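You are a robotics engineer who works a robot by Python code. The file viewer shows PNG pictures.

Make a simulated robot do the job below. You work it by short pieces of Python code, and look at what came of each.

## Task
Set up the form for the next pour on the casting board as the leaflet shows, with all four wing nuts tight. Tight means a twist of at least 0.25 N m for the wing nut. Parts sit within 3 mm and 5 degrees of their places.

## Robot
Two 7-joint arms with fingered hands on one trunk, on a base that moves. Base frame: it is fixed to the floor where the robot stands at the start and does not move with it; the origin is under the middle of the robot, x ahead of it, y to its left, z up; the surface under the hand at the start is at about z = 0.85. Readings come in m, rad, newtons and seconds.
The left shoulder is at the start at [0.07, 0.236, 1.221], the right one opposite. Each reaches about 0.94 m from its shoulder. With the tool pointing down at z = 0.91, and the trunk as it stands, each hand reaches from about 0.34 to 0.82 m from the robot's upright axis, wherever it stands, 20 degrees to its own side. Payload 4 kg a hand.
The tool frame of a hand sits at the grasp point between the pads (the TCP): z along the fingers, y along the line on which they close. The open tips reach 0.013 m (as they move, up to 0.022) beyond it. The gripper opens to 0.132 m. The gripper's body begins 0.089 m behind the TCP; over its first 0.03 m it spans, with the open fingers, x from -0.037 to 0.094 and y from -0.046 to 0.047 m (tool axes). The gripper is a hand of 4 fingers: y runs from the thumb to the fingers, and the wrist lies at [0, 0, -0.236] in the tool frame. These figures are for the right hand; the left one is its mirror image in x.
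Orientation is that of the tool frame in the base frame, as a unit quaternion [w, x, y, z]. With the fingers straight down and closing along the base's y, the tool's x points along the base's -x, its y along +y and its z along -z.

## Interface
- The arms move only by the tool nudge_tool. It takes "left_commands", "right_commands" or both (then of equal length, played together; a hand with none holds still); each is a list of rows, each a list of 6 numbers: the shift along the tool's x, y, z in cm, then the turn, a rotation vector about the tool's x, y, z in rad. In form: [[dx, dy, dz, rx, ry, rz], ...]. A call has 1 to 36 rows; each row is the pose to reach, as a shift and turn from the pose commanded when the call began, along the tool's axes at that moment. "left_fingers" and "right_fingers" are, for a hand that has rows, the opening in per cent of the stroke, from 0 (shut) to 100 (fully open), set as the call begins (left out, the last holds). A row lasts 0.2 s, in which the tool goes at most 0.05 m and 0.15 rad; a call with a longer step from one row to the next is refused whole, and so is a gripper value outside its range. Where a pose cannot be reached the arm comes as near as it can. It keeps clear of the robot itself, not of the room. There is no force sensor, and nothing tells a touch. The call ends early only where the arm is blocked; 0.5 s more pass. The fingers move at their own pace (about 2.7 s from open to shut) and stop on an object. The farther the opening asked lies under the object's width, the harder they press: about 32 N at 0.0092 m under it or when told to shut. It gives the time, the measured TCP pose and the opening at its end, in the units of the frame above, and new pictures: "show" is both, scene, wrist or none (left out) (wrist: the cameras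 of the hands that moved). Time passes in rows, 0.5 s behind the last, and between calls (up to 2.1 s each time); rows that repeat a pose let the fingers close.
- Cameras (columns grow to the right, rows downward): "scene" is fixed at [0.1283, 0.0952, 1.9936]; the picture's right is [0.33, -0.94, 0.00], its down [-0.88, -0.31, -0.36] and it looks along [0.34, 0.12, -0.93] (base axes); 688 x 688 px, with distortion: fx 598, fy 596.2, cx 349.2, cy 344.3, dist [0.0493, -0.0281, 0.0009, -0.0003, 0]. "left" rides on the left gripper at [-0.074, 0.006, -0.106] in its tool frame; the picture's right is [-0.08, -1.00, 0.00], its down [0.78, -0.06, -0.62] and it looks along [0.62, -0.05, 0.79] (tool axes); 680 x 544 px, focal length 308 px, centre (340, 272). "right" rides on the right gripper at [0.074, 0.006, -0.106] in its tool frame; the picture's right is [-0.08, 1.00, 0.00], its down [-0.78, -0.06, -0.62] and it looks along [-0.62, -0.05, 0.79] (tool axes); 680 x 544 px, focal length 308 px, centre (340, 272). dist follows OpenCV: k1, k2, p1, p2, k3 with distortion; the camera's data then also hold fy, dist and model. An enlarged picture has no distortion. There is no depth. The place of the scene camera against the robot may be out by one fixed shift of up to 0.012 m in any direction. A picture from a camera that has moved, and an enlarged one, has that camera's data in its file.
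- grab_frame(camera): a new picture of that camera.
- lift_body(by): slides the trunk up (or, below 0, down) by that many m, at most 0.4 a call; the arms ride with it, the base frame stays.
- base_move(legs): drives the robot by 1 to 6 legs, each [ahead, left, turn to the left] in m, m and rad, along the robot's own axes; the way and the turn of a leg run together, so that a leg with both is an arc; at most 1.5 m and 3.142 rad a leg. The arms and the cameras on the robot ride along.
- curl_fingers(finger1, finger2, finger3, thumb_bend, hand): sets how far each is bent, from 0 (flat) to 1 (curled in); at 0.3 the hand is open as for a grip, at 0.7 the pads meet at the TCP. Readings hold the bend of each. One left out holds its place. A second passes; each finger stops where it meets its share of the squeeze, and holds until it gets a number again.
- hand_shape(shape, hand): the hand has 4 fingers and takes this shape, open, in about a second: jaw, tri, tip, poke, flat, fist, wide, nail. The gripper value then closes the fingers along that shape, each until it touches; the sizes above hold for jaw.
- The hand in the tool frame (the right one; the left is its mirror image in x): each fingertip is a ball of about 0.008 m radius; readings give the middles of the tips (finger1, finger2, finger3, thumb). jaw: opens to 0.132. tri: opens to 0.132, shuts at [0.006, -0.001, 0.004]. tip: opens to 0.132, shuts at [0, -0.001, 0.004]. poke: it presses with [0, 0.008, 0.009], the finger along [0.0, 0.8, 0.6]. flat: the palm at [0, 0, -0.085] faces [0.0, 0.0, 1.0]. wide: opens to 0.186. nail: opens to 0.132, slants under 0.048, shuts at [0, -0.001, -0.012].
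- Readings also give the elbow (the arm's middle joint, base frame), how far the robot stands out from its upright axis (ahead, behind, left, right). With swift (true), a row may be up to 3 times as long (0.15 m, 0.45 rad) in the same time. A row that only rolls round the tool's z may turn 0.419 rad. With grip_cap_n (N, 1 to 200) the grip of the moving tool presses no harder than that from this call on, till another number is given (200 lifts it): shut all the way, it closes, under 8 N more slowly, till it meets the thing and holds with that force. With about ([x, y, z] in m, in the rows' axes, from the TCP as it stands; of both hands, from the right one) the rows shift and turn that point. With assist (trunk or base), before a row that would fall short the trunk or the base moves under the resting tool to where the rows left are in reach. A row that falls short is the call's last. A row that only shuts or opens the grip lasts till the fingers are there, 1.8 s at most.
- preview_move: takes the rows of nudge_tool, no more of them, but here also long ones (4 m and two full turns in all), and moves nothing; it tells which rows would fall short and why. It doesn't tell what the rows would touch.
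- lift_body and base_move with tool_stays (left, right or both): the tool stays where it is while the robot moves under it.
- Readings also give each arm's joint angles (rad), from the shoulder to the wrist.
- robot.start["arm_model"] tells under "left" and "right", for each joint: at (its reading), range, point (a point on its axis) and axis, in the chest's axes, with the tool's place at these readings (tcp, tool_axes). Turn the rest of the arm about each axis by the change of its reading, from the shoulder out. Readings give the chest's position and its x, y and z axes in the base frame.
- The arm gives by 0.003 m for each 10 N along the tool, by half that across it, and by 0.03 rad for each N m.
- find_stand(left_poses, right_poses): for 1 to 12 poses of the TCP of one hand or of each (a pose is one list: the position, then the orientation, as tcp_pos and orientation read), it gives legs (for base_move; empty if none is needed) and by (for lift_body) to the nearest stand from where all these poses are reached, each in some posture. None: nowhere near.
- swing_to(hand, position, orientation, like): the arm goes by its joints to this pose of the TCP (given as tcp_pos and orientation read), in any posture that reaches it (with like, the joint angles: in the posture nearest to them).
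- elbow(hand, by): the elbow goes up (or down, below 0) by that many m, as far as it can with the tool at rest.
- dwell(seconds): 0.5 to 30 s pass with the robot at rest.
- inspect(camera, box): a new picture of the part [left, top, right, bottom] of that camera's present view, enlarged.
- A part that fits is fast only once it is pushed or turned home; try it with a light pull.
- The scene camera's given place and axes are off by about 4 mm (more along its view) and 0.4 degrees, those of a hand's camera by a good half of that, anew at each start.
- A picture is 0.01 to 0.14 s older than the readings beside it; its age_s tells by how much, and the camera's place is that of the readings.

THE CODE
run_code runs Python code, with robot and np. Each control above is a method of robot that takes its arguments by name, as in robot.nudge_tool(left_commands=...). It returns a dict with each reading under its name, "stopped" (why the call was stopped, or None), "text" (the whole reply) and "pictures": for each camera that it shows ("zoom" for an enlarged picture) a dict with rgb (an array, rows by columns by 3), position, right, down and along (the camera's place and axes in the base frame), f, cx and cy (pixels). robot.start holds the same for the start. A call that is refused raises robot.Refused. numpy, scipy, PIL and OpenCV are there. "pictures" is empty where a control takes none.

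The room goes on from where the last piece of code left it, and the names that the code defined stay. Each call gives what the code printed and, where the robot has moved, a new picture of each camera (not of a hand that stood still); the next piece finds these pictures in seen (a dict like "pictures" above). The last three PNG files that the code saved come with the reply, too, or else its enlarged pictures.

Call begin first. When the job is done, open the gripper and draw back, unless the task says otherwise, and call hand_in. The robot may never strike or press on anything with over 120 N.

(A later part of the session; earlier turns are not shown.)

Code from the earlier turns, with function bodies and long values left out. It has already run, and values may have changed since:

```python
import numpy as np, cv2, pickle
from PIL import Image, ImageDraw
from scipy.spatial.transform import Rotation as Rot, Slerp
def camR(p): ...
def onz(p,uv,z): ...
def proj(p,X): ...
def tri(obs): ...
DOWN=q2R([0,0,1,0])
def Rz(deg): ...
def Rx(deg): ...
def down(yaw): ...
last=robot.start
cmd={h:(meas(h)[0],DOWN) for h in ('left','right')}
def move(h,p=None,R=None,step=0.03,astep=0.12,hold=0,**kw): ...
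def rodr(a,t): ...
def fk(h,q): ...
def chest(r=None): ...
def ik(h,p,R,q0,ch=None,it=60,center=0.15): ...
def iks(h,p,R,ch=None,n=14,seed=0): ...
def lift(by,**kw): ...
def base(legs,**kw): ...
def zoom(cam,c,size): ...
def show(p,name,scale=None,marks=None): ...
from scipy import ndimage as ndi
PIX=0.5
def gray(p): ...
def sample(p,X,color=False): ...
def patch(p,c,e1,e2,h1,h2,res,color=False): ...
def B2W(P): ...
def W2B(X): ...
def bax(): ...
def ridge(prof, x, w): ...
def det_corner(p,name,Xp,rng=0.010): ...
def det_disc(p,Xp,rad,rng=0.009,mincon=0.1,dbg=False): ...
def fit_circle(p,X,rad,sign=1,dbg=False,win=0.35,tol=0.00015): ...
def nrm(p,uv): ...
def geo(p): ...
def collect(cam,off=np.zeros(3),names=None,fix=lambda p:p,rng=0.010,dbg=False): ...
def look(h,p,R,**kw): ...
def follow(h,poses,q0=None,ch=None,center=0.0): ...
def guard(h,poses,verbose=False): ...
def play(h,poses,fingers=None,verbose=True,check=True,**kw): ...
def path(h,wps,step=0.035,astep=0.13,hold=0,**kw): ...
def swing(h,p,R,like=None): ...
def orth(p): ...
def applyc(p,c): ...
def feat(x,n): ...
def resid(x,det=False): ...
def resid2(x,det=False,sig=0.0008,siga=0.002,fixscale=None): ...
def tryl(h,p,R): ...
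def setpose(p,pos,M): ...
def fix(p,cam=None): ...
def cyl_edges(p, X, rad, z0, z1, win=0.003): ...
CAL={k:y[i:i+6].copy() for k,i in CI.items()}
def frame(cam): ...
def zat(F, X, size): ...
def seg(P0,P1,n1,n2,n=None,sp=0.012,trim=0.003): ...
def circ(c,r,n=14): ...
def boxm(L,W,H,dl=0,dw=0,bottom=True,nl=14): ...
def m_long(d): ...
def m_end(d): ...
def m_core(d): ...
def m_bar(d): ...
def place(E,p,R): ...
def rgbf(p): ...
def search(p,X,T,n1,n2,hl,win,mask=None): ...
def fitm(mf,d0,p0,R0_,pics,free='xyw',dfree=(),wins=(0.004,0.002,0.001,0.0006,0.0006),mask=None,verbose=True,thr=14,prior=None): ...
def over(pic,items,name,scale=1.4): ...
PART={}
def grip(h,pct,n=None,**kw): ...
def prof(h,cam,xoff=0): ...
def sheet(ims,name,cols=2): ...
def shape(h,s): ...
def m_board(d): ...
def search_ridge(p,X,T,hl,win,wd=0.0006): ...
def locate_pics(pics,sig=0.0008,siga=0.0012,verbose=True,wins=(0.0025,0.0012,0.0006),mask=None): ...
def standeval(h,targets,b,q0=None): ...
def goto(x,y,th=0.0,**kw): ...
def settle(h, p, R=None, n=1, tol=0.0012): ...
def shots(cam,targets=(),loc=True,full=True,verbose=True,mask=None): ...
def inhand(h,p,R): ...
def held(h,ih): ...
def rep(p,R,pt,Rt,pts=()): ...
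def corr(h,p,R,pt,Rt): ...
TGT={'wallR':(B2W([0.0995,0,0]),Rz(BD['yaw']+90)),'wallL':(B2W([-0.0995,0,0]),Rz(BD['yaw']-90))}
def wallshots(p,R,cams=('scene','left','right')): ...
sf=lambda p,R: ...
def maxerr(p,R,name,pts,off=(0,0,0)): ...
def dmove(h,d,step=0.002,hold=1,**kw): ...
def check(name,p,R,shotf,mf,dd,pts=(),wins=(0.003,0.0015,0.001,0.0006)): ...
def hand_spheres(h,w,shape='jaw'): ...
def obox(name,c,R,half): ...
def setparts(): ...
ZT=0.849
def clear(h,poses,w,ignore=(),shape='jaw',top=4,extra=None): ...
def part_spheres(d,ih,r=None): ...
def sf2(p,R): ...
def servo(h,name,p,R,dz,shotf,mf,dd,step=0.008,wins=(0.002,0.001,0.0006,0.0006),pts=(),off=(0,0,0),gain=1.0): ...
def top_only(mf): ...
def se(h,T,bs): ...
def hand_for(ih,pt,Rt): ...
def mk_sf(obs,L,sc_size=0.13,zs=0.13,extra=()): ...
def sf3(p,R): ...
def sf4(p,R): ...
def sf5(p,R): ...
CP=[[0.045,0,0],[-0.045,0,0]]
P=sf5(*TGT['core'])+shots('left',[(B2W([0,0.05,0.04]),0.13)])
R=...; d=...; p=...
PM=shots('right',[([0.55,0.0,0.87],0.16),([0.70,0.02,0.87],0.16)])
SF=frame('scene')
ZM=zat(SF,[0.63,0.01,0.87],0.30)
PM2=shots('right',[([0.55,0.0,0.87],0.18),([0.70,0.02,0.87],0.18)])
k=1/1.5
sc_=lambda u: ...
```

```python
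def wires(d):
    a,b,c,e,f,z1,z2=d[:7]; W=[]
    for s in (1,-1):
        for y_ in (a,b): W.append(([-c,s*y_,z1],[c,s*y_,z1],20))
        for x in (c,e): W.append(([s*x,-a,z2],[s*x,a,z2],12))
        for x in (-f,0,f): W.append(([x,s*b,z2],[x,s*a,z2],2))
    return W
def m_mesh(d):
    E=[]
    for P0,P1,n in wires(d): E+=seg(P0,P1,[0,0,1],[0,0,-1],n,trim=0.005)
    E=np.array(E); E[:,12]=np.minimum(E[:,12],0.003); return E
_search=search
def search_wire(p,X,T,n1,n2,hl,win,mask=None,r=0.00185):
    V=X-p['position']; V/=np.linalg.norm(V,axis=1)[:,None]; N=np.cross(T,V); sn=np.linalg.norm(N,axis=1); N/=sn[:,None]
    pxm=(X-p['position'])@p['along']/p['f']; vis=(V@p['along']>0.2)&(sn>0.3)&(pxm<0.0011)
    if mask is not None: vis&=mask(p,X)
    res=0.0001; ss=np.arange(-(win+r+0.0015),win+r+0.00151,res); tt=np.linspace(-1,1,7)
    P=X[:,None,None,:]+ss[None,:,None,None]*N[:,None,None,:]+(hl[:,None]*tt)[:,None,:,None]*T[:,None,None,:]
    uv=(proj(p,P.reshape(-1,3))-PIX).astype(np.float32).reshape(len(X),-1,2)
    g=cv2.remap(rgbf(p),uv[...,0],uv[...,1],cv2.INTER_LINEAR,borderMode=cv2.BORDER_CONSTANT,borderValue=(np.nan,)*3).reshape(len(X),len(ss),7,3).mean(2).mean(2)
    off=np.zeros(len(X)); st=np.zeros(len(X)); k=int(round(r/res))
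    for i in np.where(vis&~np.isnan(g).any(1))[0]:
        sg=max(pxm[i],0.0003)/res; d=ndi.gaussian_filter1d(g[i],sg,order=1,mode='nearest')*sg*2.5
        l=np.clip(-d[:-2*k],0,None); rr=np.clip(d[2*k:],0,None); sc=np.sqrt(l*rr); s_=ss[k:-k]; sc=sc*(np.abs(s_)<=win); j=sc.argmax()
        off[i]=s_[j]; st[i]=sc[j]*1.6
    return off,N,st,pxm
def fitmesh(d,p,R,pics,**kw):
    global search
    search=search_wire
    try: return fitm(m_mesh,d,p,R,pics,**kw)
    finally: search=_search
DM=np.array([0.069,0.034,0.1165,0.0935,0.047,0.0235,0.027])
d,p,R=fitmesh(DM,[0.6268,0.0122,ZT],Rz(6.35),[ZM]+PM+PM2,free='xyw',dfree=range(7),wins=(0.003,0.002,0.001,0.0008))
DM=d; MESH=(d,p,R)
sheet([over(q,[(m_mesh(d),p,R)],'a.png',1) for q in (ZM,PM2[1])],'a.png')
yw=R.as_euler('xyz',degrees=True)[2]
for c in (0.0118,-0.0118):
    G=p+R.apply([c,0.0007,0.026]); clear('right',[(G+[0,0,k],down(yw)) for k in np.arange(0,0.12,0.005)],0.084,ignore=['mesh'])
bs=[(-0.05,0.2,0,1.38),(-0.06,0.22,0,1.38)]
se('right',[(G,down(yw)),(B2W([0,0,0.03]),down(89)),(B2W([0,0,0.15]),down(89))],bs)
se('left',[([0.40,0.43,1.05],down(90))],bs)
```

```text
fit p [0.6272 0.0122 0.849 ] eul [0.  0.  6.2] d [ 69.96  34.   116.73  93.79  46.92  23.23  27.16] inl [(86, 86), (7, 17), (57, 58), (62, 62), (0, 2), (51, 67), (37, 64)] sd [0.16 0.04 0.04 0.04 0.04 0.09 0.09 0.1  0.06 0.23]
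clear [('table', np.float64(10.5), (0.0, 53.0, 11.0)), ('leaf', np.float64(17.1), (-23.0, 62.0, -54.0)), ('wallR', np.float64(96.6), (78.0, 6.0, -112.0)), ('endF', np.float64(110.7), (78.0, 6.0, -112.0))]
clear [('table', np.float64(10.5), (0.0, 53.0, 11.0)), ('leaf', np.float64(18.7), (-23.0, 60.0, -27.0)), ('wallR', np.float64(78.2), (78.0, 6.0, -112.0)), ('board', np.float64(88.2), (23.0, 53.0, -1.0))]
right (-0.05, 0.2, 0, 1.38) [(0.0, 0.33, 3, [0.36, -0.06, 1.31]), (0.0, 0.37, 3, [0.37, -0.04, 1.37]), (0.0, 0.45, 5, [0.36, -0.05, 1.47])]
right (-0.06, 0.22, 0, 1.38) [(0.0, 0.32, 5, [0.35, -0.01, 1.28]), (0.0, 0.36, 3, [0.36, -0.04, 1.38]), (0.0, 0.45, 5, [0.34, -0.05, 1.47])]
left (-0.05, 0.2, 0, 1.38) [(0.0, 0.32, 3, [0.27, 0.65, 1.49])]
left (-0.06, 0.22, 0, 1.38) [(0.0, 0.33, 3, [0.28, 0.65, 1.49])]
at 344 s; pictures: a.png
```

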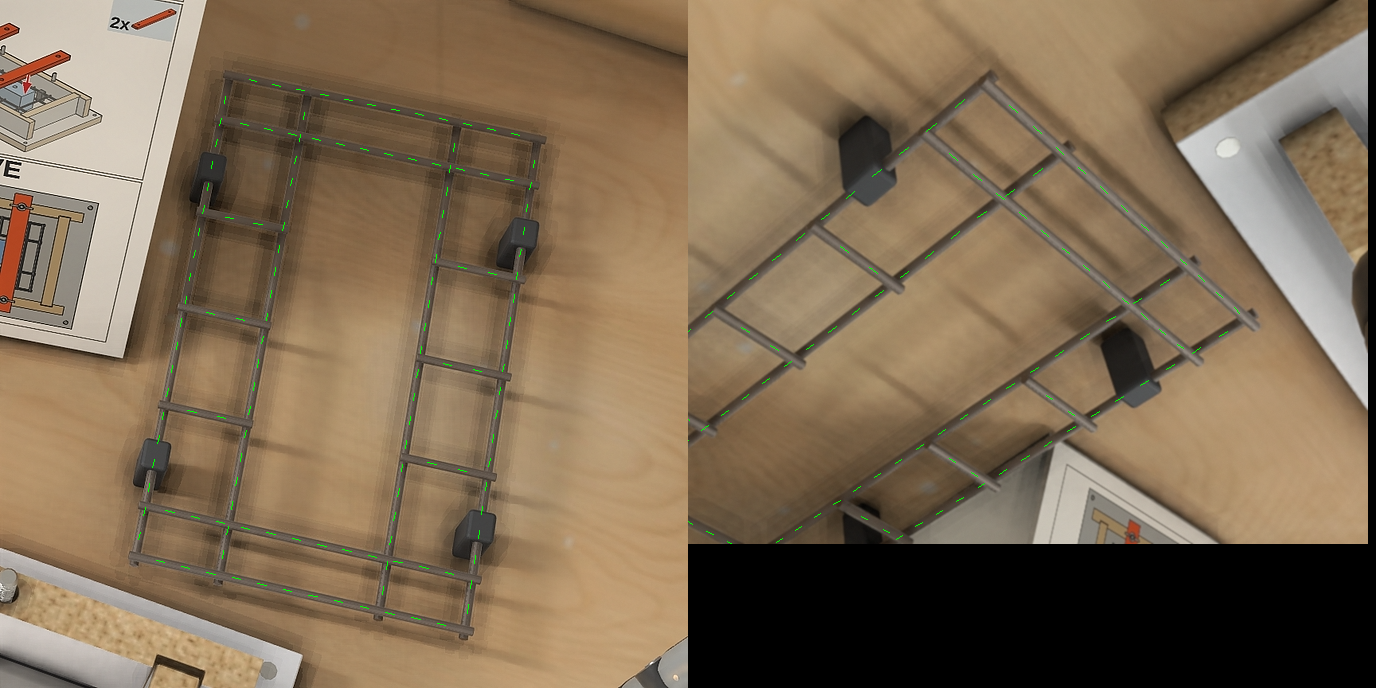

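```python
NOM={'left':(np.array([-0.074,0.006,-0.106]),np.array([[-0.0769,-0.997,0.0002],[0.785,-0.0606,-0.6165],[0.6147,-0.0472,0.7874]])),
     'right':(np.array([0.074,0.006,-0.106]),np.array([[-0.0767,0.9971,-0.0005],[-0.7857,-0.0608,-0.6156],[-0.6138,-0.0469,0.7881]]))}
CIT={}
for h,(t,M) in NOM.items():
    CIT[h]=applyc(dict(position=t,right=M[0],down=M[1],along=M[2]),CAL[h]); print(h,CIT[h][0])
def tool_of(pic):
    t,M=CIT[pic['cam']]; A=Rot.from_matrix(camR(pic).T@M); return pic['position']-A.apply(t),A
def sph_over(im,pic,C,rs,scale):
    dr=ImageDraw.Draw(im)
    for c,r in zip(C,rs):
        v=c-pic['position']; v/=np.linalg.norm(v); e1=np.cross(v,[0.3,0.2,1]); e1/=np.linalg.norm(e1); e2=np.cross(v,e1)
        t=np.linspace(0,2*np.pi,40); uv=proj(pic,c+r*(np.cos(t)[:,None]*e1+np.sin(t)[:,None]*e2))*scale
        for u in uv: dr.point(list(u),fill=(255,0,255)); dr.point([u[0]+1,u[1]],fill=(255,0,255))
    return im
move('right',[0.42,0.02,1.08],down(15),step=0.03,fingers=64)
move('left',[0.36,0.50,1.08],down(100))
goto(-0.055,0.21,0)
d,p,R=MESH; G=p+R.apply([0.0118,0.0007,0.026]); print(last['right_tcp_pos'],last['left_tcp_pos'])
path('right',[(G+[0,-0.02,0.14],down(yw)),(G+[0,0,0.06],down(yw)),(G+[0,0,0.03],down(yw))],step=0.018,hold=2)
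def own(h,tg):
    P=shots(h,tg,loc=False); return P
P=own('right',[(p+R.apply([0,0.05,0.025]),0.09),(p+R.apply([0,-0.05,0.025]),0.09),(p+R.apply([-0.05,0,0.025]),0.16)])
d,p2,R2_=fitmesh(DM,p,R,P,free='xyzw',wins=(0.003,0.002,0.001,0.0008))
a,A=tool_of(P[0]); print('TCP in mesh frame',R2_.inv().apply(a-p2)*1000,(R2_.inv()*A*DOWN.inv()).as_euler('xyz',degrees=True),last['right_fingertips'])
tips=a+A.apply(last['right_fingertips'])
sheet([sph_over(over(q,[(m_mesh(DM),p2,R2_)],'a.png',1),q,tips,[0.008]*3+[0.009],1) for q in P],'a.png')
```

```text
left [-0.0736  0.005  -0.1023]
right [ 0.0746  0.0052 -0.1079]
right at [0.4198 0.0198 1.08  ] err mm [-0.2 -0.2  0. ] deg [-0.17  0.44 -0.18] w 0.0838
left at [0.3585 0.5026 1.0823] err mm [-1.5  2.6  2.3] deg [-0.18  0.15 -0.27] w 0.1311
base [-0.0433, 0.2176, -0.001] out [0.649, 0.288, 0.585, 0.443]
elbowR [0.3377, -0.1455, 1.4674]
[0.5472, 0.041, 1.0789] [0.3915, 0.5039, 1.081]
right at [0.6387 0.0151 0.9069] err mm [-0.1  1.   1.9] deg [ 0.02 -0.34  0.34] w 0.0839
fit p [0.6278 0.0118 0.8487] eul [0.   0.   6.16] d  inl [(42, 52), (5, 7), (15, 15), (56, 60)] sd [0.1  0.06 0.14 0.1 ]
TCP in mesh frame [11.3245  4.2211 59.1069] [ 0.0094 -0.3448  0.252 ] [[0.023, 0.05, 0.0049], [0.0002, 0.0498, 0.0047], [-0.0228, 0.05, 0.005], [-0.0005, -0.0519, 0.004]]
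at 353 s; pictures: scene, right, left, a.png
```

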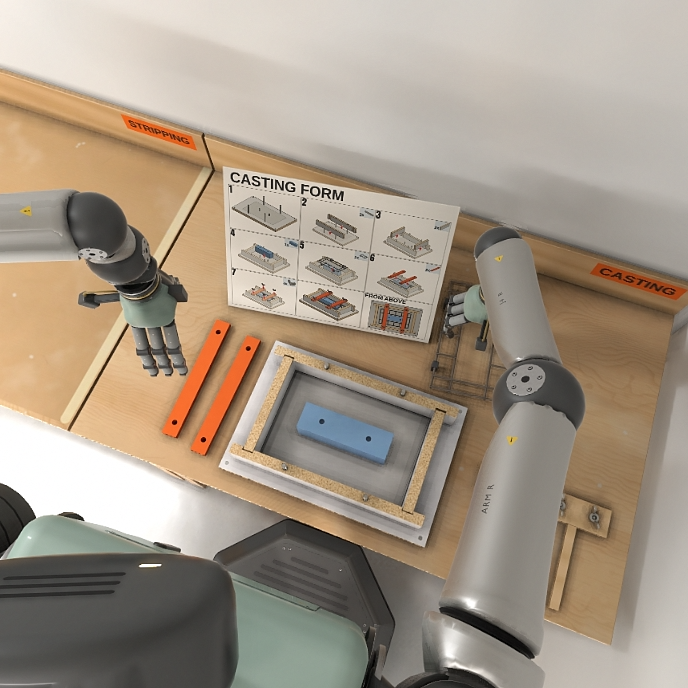

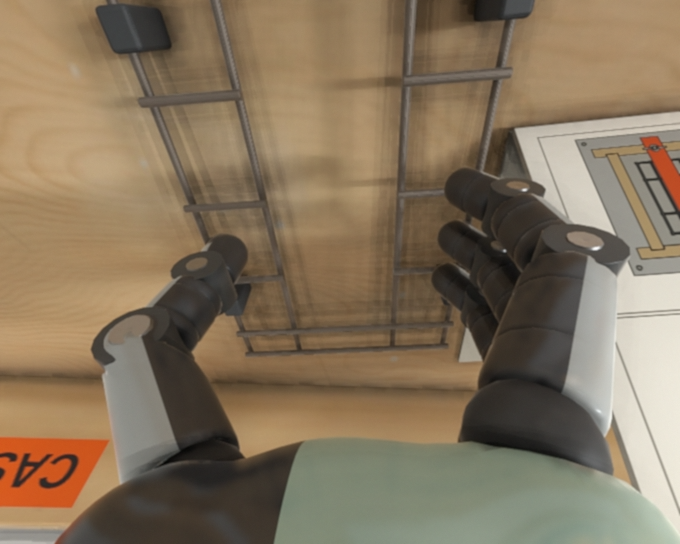

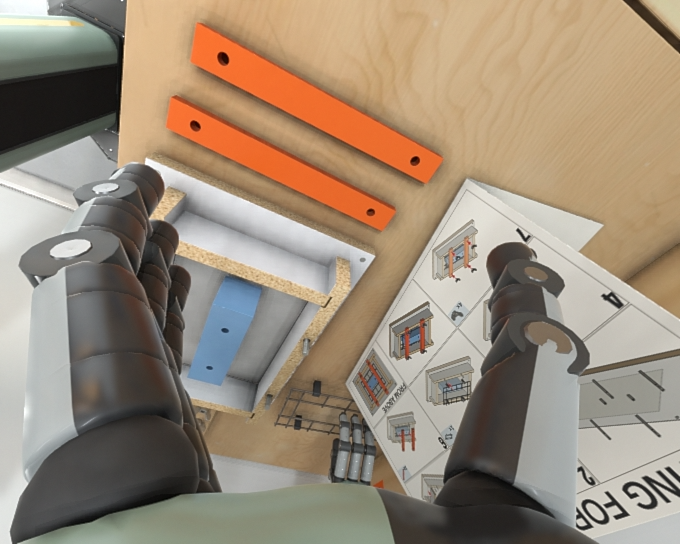

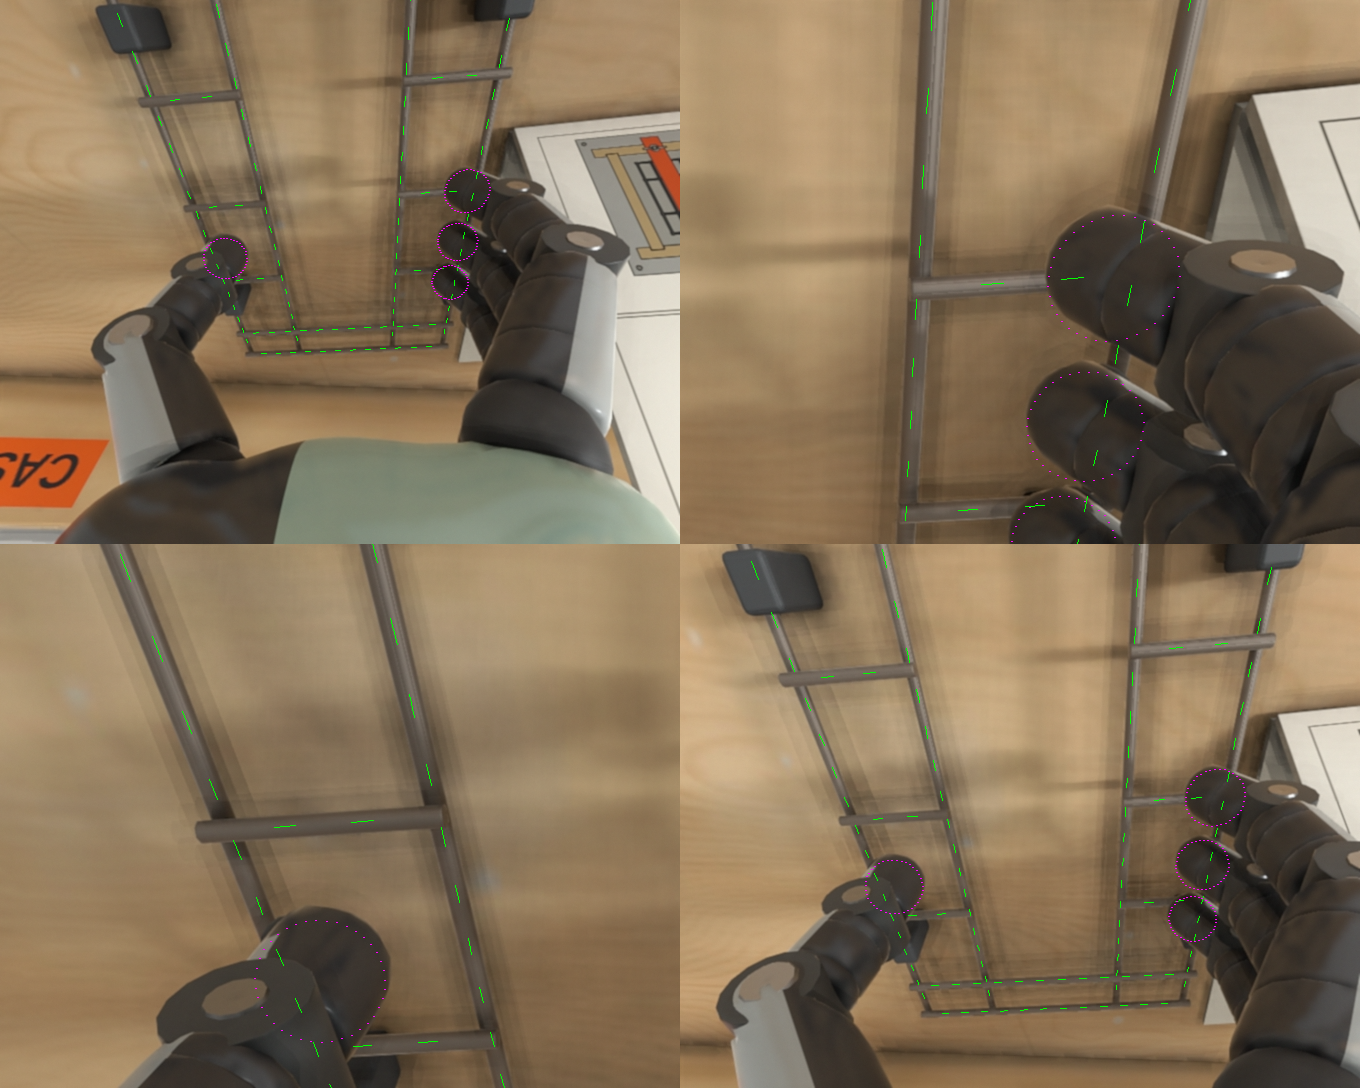

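```python
def mesh_rel():
    global P,p2,R2_
    P=own('right',[(p+R.apply([0,0.05,0.025]),0.09),(p+R.apply([0,-0.05,0.025]),0.09),(p+R.apply([-0.05,0,0.025]),0.14)])
    d,p2,R2_=fitmesh(DM,p2,R2_,P,free='xyzw',wins=(0.003,0.002,0.001,0.0008))
    a,A=tool_of(P[0]); t=R2_.inv().apply(a-p2); e=(R2_.inv()*A*DOWN.inv()).as_euler('xyz',degrees=True); print('TCP in mesh frame',t*1000,e); return t,e
t=np.array([0.0113,0.0042,0.0591]); e=[0,0,0.25]
for z,g in ((0.045,1),(0.0435,0.7)):
    dv=(np.array([0.012,0.0007,z])-t)*[g,g,1]
    move('right',cmd['right'][0]+R.apply(dv),Rz(-e[2]*0.7)*cmd['right'][1],step=0.004,hold=2); t,e=mesh_rel()
a,A=tool_of(P[0]); tips=a+A.apply(last['right_fingertips'])
sheet([sph_over(over(q,[(m_mesh(DM),p2,R2_)],'a.png',1),q,tips,[0.008]*3+[0.009],1) for q in P[1:3]],'a.png')
```

```text
right at [0.6398 0.0137 0.8915] err mm [-0.1  3.   0.6] deg [0.   0.   0.05] w 0.0839
fit p [0.627  0.011  0.8474] eul [0.   0.   6.31] d  inl [(47, 60), (6, 10), (15, 15), (57, 67)] sd [0.09 0.06 0.12 0.1 ]
TCP in mesh frame [13.2314  1.3769 44.6614] [-0.1232 -0.1735 -0.3137]
right at [0.6388 0.0121 0.8911] err mm [-0.3  1.9  1.4] deg [0.   0.   0.18] w 0.0839
fit p [0.6275 0.0119 0.8471] eul [0.  0.  6.3] d  inl [(45, 59), (4, 7), (17, 17), (58, 65)] sd [0.09 0.06 0.11 0.1 ]
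TCP in mesh frame [12.4775  0.4732 43.7563] [-0.1389 -0.1891  0.1836]
at 356 s; pictures: scene, right, a.png
```

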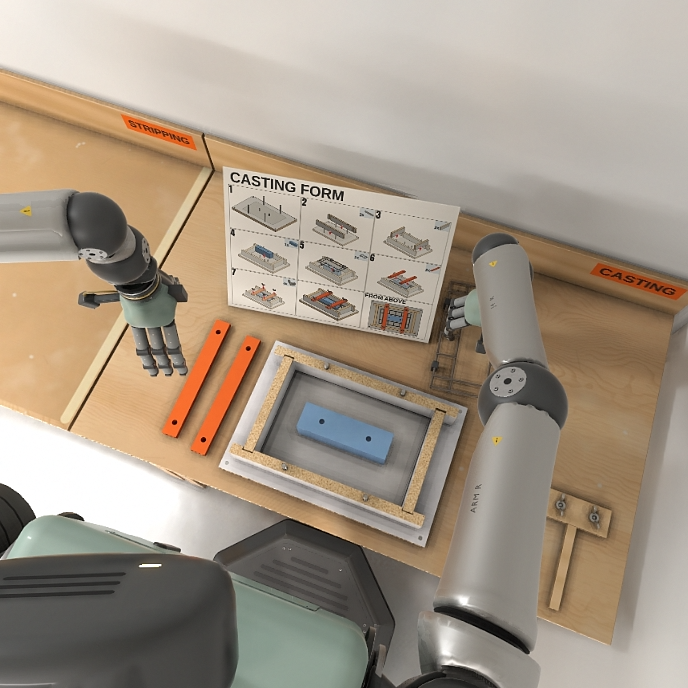

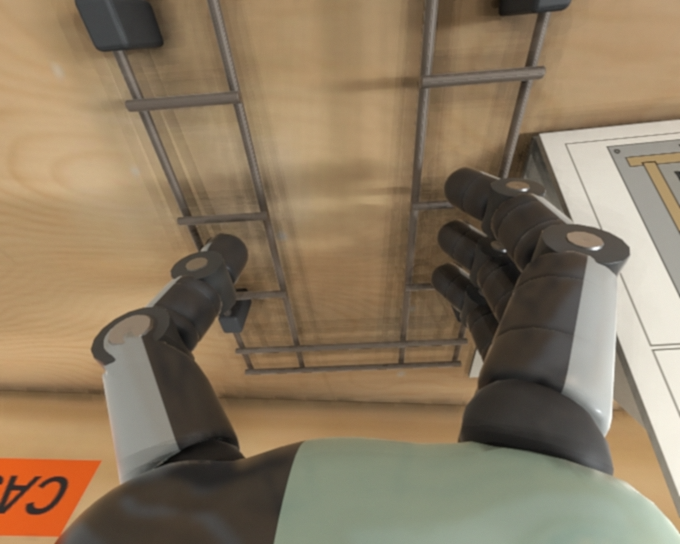

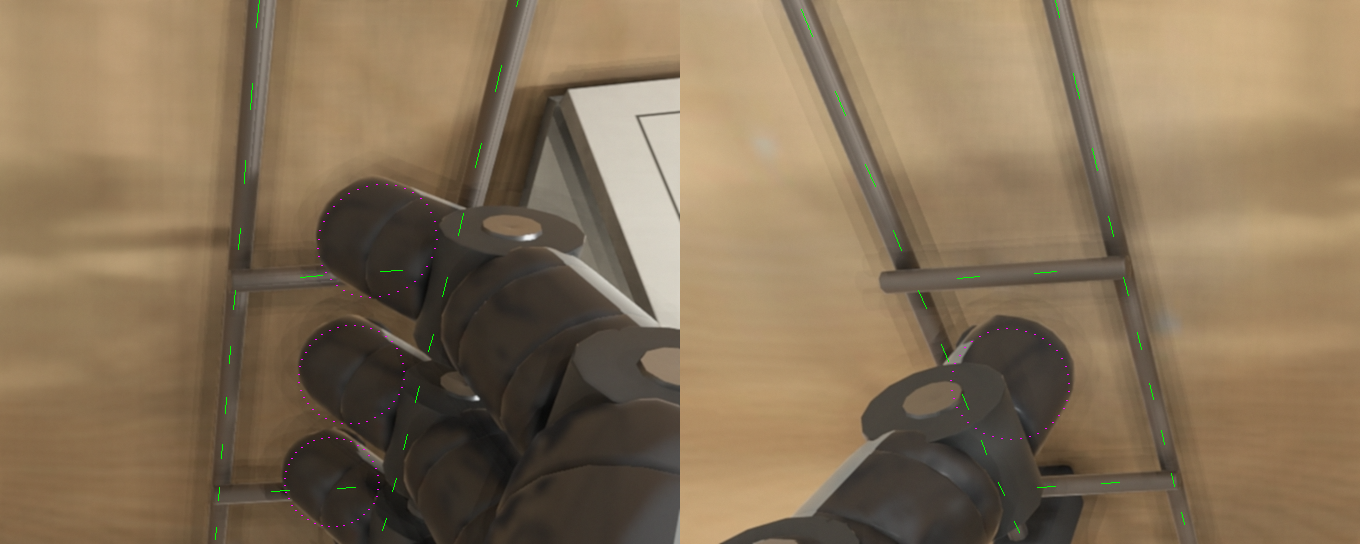

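```python
dmove('right',[0,0,-0.009],step=0.001,hold=1); t,e=mesh_rel()
dmove('right',R.apply([(0.012-t[0])*0.5,0,0.0262-t[2]]),step=0.001,hold=1); t,e=mesh_rel()
show(P[0],'a.png')
```

```text
right at [0.6388 0.0113 0.8814] err mm [-0.3  1.1  0.7] deg [-0.01  0.11  0.18] w 0.0839
fit p [0.6278 0.0114 0.8478] eul [0.   0.   6.24] d  inl [(47, 60), (3, 8), (14, 14), (55, 64)] sd [0.09 0.06 0.1  0.1 ]
TCP in mesh frame [12.3279  0.0844 34.1499] [-0.0568 -0.1888  0.2044]
right at [0.6402 0.0123 0.874 ] err mm [1.3 2.2 1.2] deg [0.   0.   0.07] w 0.0839
fit p [0.6283 0.0112 0.8472] eul [0.   0.   6.18] d  inl [(44, 62), (3, 4), (7, 14), (43, 63)] sd [0.09 0.07 0.08 0.1 ]
TCP in mesh frame [12.6015  0.9551 27.4444] [-0.0464 -0.0896  0.1837]
at 360 s; pictures: scene, right, a.png
```

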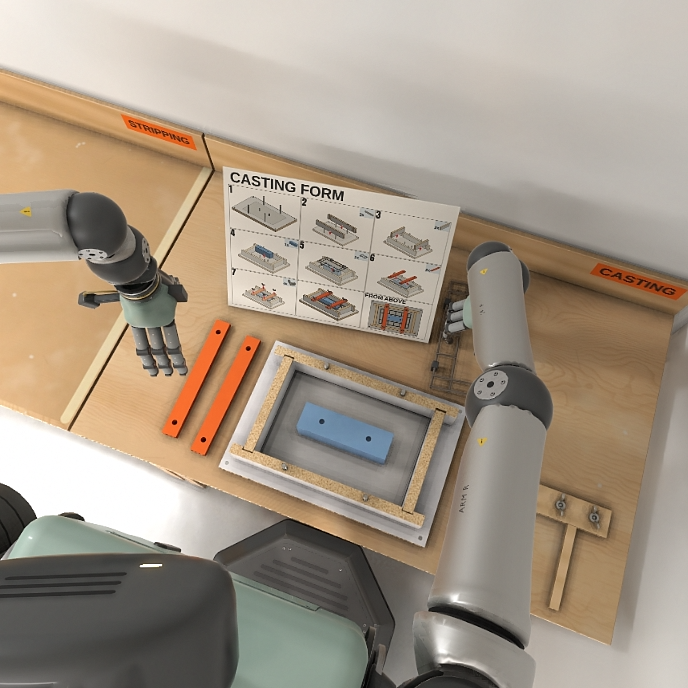

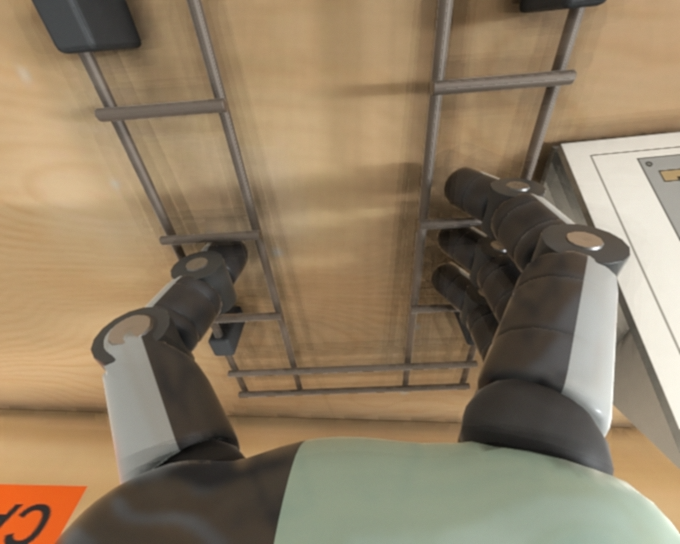

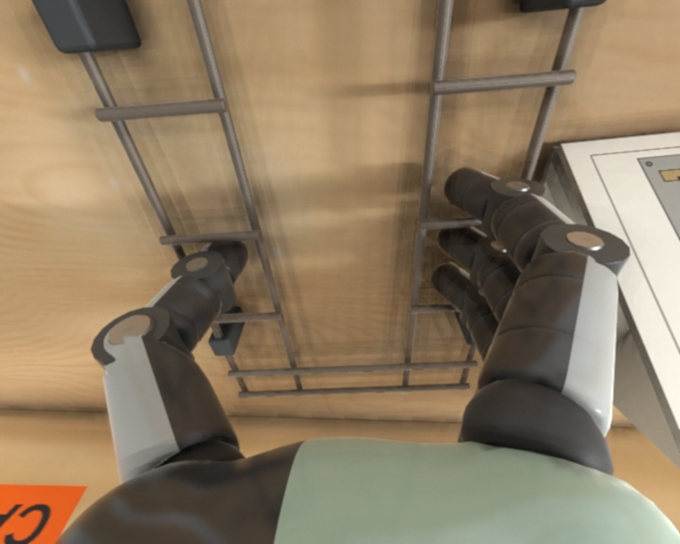

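```python
dmove('right',[0,0,-0.002],step=0.001,hold=1)
grip('right',56,n=3,grip_cap_n=16); grip('right',40,n=5); print(last['right_fingertips'])
t,e=mesh_rel()
dmove('right',[0,0,0.015],step=0.003,hold=2); print(last['right_fingertips'])
p2=p2+[0,0,0.015]
P=own('right',[(p2+R.apply([0,0.05,0.025]),0.09),(p2+R.apply([0,-0.05,0.025]),0.09),(p2+R.apply([-0.05,0,0.025]),0.14)])
d,p2,R2_=fitmesh(DM,p2,R2_,P,free='xyzuvw',wins=(0.004,0.003,0.002,0.001,0.0008))
over(P[0],[(m_mesh(DM),p2,R2_)],'a.png');
```

```text
right at [0.6379 0.0126 0.8739] err mm [-1.   2.5  3.1] deg [-0.01  0.11  0.18] w 0.0839
right at [0.6381 0.0127 0.874 ] err mm [-0.8  2.6  3.2] deg [0.   0.   0.18] w 0.074
right at [0.6381 0.0128 0.8738] err mm [-0.8  2.7  3. ] deg [-0.34 -0.13  0.3 ] w 0.0531
[[0.0233, 0.0339, 0.005], [-0.0001, 0.0354, 0.0055], [-0.0228, 0.0338, 0.0049], [-0.0007, -0.0368, 0.0027]]
fit p [0.6294 0.0141 0.8442] eul [0.   0.   6.43] d  inl [(21, 23), (0, 0), (12, 12), (21, 23)] sd [0.17 0.14 0.26 0.12]
TCP in mesh frame [10.861  -1.4821 29.4413] [-0.209 -0.125  0.02 ]
right at [0.6383 0.0116 0.8886] err mm [-0.6  1.5  2.8] deg [ 0.01 -0.11  0.3 ] w 0.0531
[[0.0233, 0.0339, 0.005], [0.0006, 0.034, 0.0063], [-0.0228, 0.0338, 0.0049], [0.0006, -0.0373, 0.004]]
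fit p [0.6307 0.0142 0.8564] eul [ 1.1  -1.3   6.24] d  inl [(27, 31), (2, 2), (12, 12), (25, 29)] sd [0.11 0.06 0.12 0.25 0.28 0.17]
at 366 s; pictures: scene, right, a.png
```

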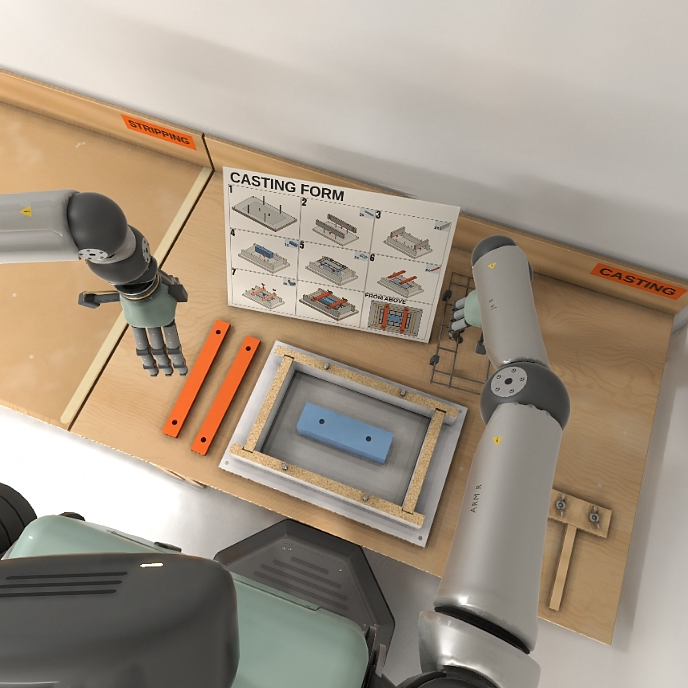

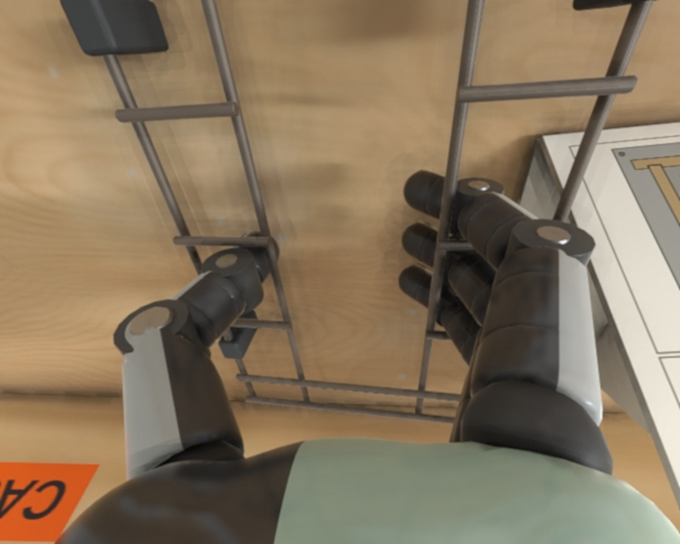

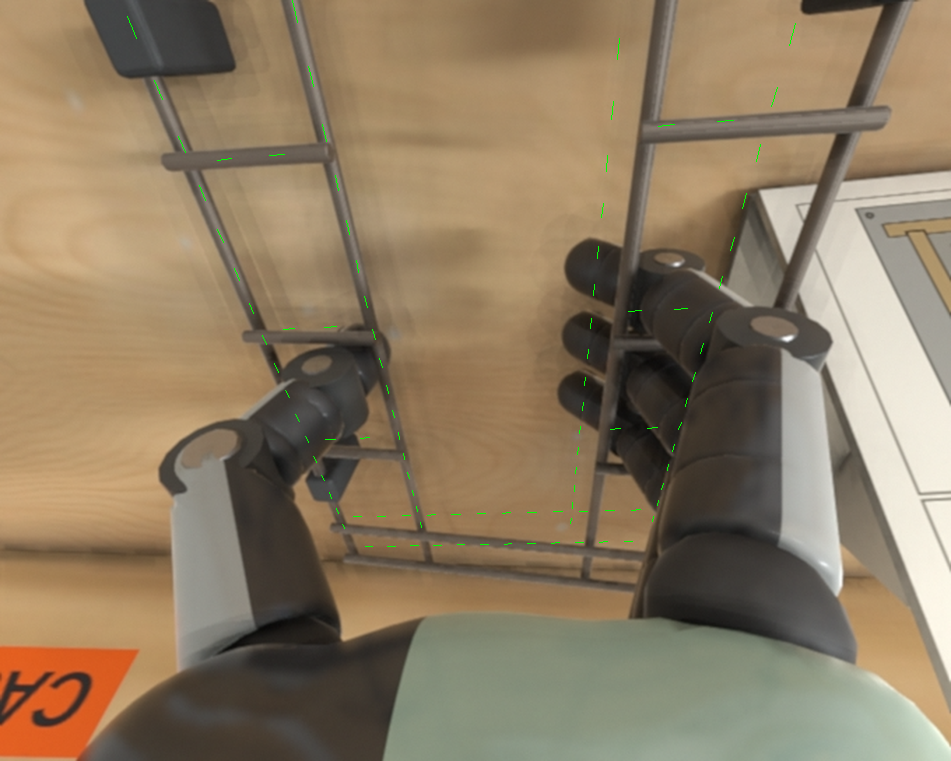

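```python
dmove('right',[0,0,-0.014],step=0.002,hold=1)
for w in (45,49,53,57,63): grip('right',w,n=2,verbose=False)
p2,R2_=p.copy(),R
print(last['right_fingertips'])
P=own('right',[(p+R.apply([0,0.05,0.025]),0.09),(p+R.apply([0,-0.05,0.025]),0.09),(p+R.apply([-0.05,0,0.025]),0.14)])
d,p2,R2_=fitmesh(DM,p2,R2_,P,free='xyzw',wins=(0.007,0.005,0.003,0.002,0.001,0.0008))
a,A=tool_of(P[0]); t=R2_.inv().apply(a-p2); print(t*1000,(R2_.inv()*A*DOWN.inv()).as_euler('xyz',degrees=True))
over(P[0],[(m_mesh(DM),p2,R2_)],'a.png');
```

```text
right at [0.6391 0.0122 0.8743] err mm [0.2 2.1 2.5] deg [-0.11 -0.01  0.3 ] w 0.0531
[[0.0234, 0.0483, 0.0066], [-0.0004, 0.0493, 0.0058], [-0.0232, 0.0493, 0.0052], [0.0003, -0.0513, 0.004]]
fit p [0.6279 0.0114 0.8473] eul [0.   0.   5.42] d  inl [(45, 62), (1, 4), (13, 13), (48, 62)] sd [0.12 0.07 0.1  0.11]
[11.6596  0.1318 26.1548] [-0.0656 -0.1247  1.0212]
at 373 s; pictures: scene, right, a.png
```

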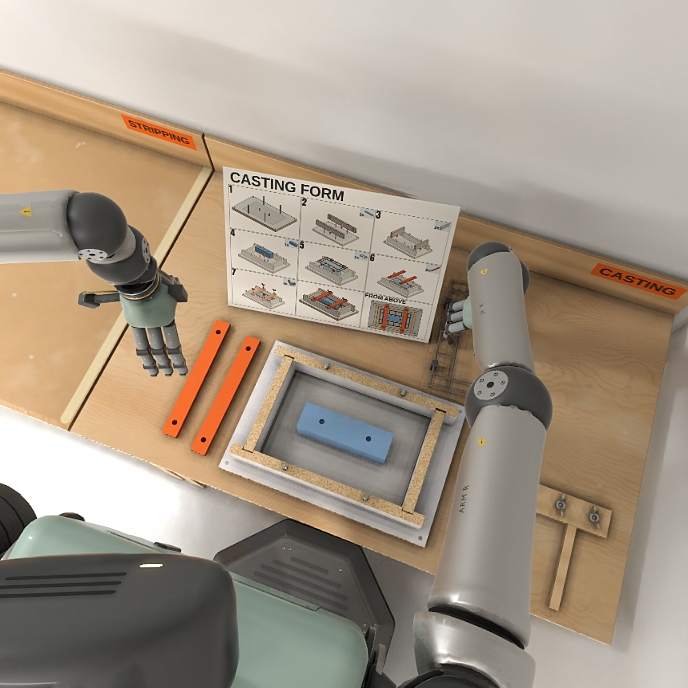

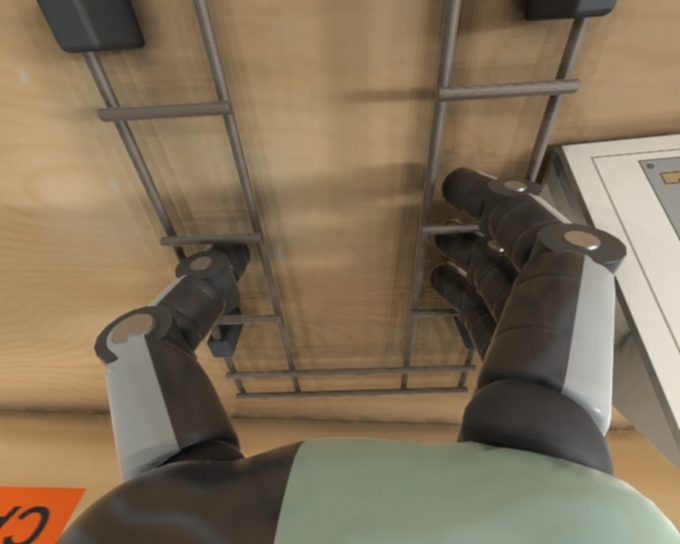

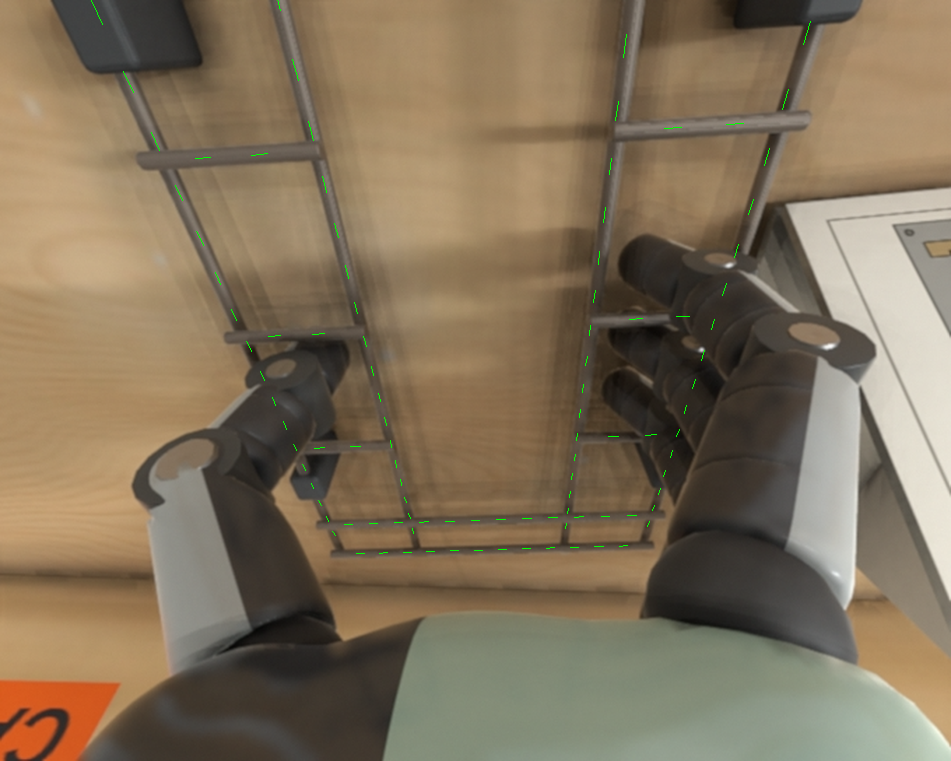

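```python
move('right',cmd['right'][0]+[0,0.0003,0.0012],Rz(-0.8)*cmd['right'][1],hold=1)
def mesh6(h='right',wins=(0.004,0.003,0.002,0.001,0.0008)):
    global P,p2,R2_
    w=lambda x,y:p2+R2_.apply([x,y,0.025])
    P=own(h,[(w(-0.02,0.05),0.09),(w(-0.02,-0.05),0.09),(w(0.08,0),0.16)])
    d,p2,R2_=fitmesh(DM,p2,R2_,P,free='xyzuvw',wins=wins)
    a,A=tool_of(P[0]); t=R2_.inv().apply(a-p2); e=(R2_.inv()*A*DOWN.inv()).as_euler('xyz',degrees=True); print('TCP in mesh frame',t*1000,e); return t,e
for w in (56,52.5,50):
    grip('right',w,n=3); print(last['right_fingertips']); mesh6()
dmove('right',[0,0,0.012],step=0.002,hold=3); p2=p2+[0,0,0.012]; mesh6()
over(P[0],[(m_mesh(DM),p2,R2_)],'a.png');
```

```text
right at [0.6386 0.0127 0.8746] err mm [-0.3  2.3  1.6] deg [-0.12  0.11  0.18] w 0.0809
right at [0.6386 0.0127 0.8746] err mm [-0.3  2.3  1.6] deg [-0.12  0.11  0.18] w 0.0744
[[0.0227, 0.0454, 0.0058], [0.0003, 0.0452, 0.0045], [-0.0235, 0.0442, 0.0044], [-0.0009, -0.0466, 0.0038]]
fit p [0.6282 0.0119 0.8486] eul [-0.16  0.22  5.18] d  inl [(44, 56), (3, 9), (14, 14), (42, 45)] sd [0.13 0.1  0.19 0.15 0.16 0.11]
TCP in mesh frame [11.9347 -0.388  26.8452] [ 0.0058 -0.2977  0.2611]
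right at [0.6385 0.0129 0.8744] err mm [-0.4  2.5  1.4] deg [-0.12  0.11  0.18] w 0.0699
[[0.023, 0.0433, 0.0044], [-0.0004, 0.0426, 0.0049], [-0.0231, 0.0435, 0.0057], [0.0, -0.0445, 0.0043]]
fit p [0.6281 0.0123 0.8485] eul [-0.18  0.18  5.11] d  inl [(43, 54), (2, 5), (15, 15), (43, 45)] sd [0.13 0.1  0.19 0.14 0.16 0.11]
TCP in mesh frame [11.9048 -0.5116 26.7159] [-0.0049 -0.2551  0.3323]
right at [0.6387 0.0129 0.8742] err mm [-0.2  2.5  1.2] deg [-0.23  0.1   0.18] w 0.0606
[[0.022, 0.0398, 0.0054], [-0.0001, 0.0386, 0.0045], [-0.0222, 0.0394, 0.0054], [-0.0005, -0.0389, 0.0027]]
fit p [0.6273 0.0189 0.8565] eul [5.83 0.26 5.4 ] d  inl [(55, 61), (8, 10), (13, 14), (45, 45)] sd [0.08 0.04 0.08 0.12 0.07 0.08]
TCP in mesh frame [12.3176 -5.2401 19.234 ] [-6.1015 -0.3167  0.0857]
right at [0.6391 0.0128 0.8871] err mm [0.2 2.4 2.1] deg [-0.13  0.22  0.18] w 0.0605
fit p [0.6271 0.0216 0.8645] eul [12.38  0.32  5.69] d  inl [(60, 67), (10, 11), (18, 18), (42, 45)] sd [0.07 0.04 0.08 0.13 0.08 0.07]
TCP in mesh frame [12.0273 -3.5891 24.6611] [-12.4334  -0.3613  -0.242 ]
at 380 s; pictures: scene, right, a.png
```

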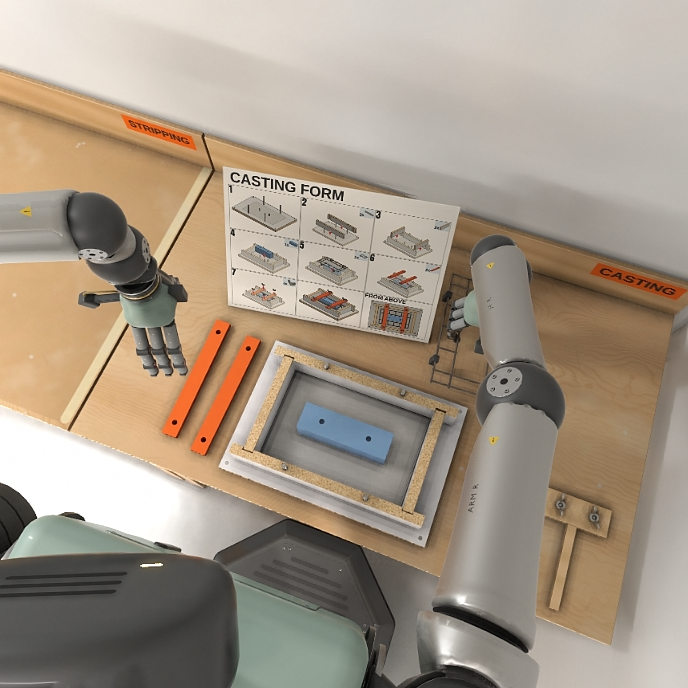

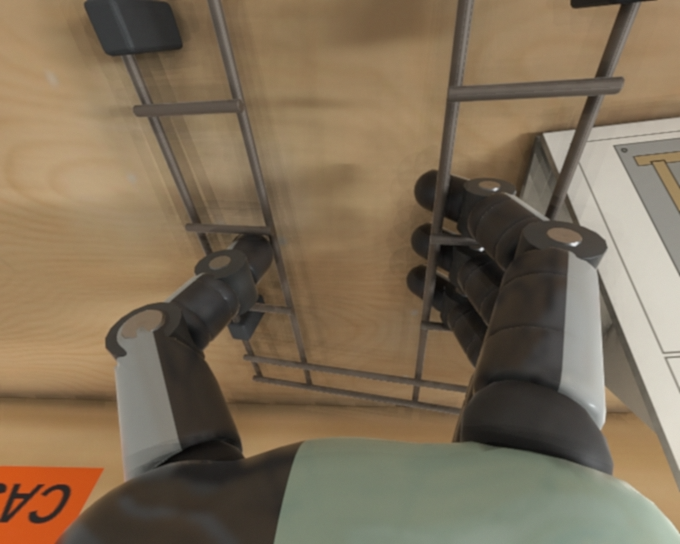

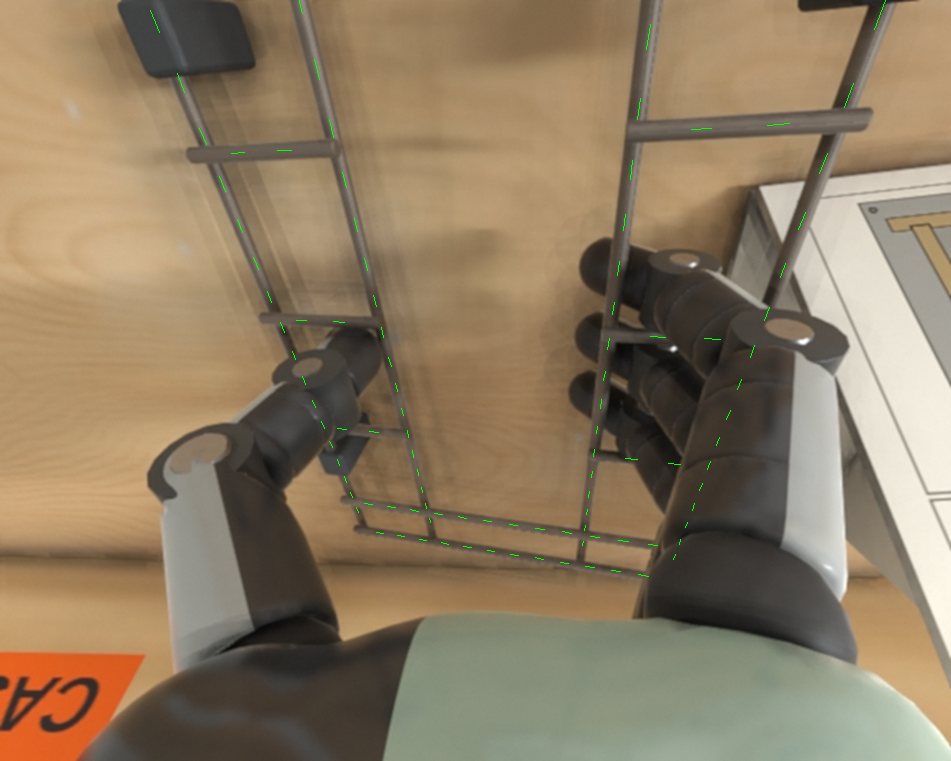

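```python
dmove('right',[0,0,-0.012],step=0.002,hold=1)
for w in (54,58,62): grip('right',w,n=2,verbose=False)
p2,R2_=p.copy(),Rz(5.3)
t,e=mesh6(wins=(0.007,0.005,0.003,0.002,0.001,0.0008))
move('right',cmd['right'][0]+R.apply([0.012-t[0],0.0003-t[1],0.0275-t[2]]),Rz(-e[2])*cmd['right'][1],hold=2); t,e=mesh6()
for w in (56,52.5):
    grip('right',w,n=3,grip_cap_n=6); print(last['right_fingertips']); mesh6()
dmove('right',[0,0,0.008],step=0.002,hold=2); p2=p2+[0,0,0.005]; mesh6(); print(last['right_fingertips'])
over(P[0],[(m_mesh(DM),p2,R2_)],'a.png');
```

```text
right at [0.6384 0.0136 0.8759] err mm [-0.5  3.2  2.9] deg [-0.24  0.22  0.18] w 0.0605
fit p [0.6278 0.0124 0.8489] eul [-0.01  0.17  4.34] d  inl [(43, 56), (3, 7), (17, 17), (42, 46)] sd [0.13 0.1  0.19 0.13 0.16 0.11]
TCP in mesh frame [11.8516 -0.2285 27.985 ] [-0.0161 -0.2553  1.1216]
right at [0.6383 0.014  0.8749] err mm [-0.7  3.   2.4] deg [ 0.01 -0.34  0.15] w 0.079
fit p [0.6289 0.0118 0.8479] eul [-0.15  0.21  4.28] d  inl [(44, 58), (3, 6), (18, 18), (43, 46)] sd [0.13 0.1  0.19 0.14 0.16 0.1 ]
TCP in mesh frame [12.1051  0.671  26.5086] [ 0.0952 -0.6546  0.1219]
right at [0.6383 0.0141 0.8749] err mm [-0.7  3.1  2.4] deg [ 0.01 -0.34  0.15] w 0.0734
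[[0.023, 0.0438, 0.0046], [0.0003, 0.0448, 0.0044], [-0.0233, 0.045, 0.0052], [-0.0002, -0.0457, 0.0027]]
fit p [0.6289 0.012  0.8479] eul [-0.13  0.22  4.32] d  inl [(45, 59), (4, 8), (16, 16), (44, 48)] sd [0.12 0.09 0.17 0.13 0.14 0.1 ]
TCP in mesh frame [12.1382  0.5776 26.5512] [ 0.092  -0.6647  0.0955]
right at [0.6384 0.014  0.8748] err mm [-0.6  3.   2.3] deg [ 0.01 -0.34  0.15] w 0.0691
[[0.0234, 0.043, 0.0053], [0.0002, 0.0428, 0.0052], [-0.0232, 0.0425, 0.0043], [0.0004, -0.0437, 0.003]]
fit p [0.6287 0.0129 0.848 ] eul [-0.15  0.26  4.41] d  inl [(44, 56), (2, 6), (15, 15), (43, 45)] sd [0.15 0.11 0.21 0.13 0.16 0.11]
TCP in mesh frame [12.2802 -0.5678 26.3198] [ 0.1108 -0.6976  0.0073]
right at [0.6387 0.0132 0.8832] err mm [-0.3  2.2  2.7] deg [ 0.01 -0.34  0.15] w 0.0696
fit p [0.628  0.0127 0.8488] eul [-0.06  0.21  4.43] d  inl [(48, 59), (5, 8), (19, 19), (43, 44)] sd [0.12 0.07 0.15 0.14 0.13 0.09]
TCP in mesh frame [12.37   -0.0799 34.1559] [ 0.1039 -0.7133  0.1008]
[[0.0234, 0.043, 0.0053], [0.0002, 0.0428, 0.0052], [-0.0232, 0.0425, 0.0043], [0.0005, -0.044, 0.0042]]
at 389 s; pictures: scene, right, a.png
```

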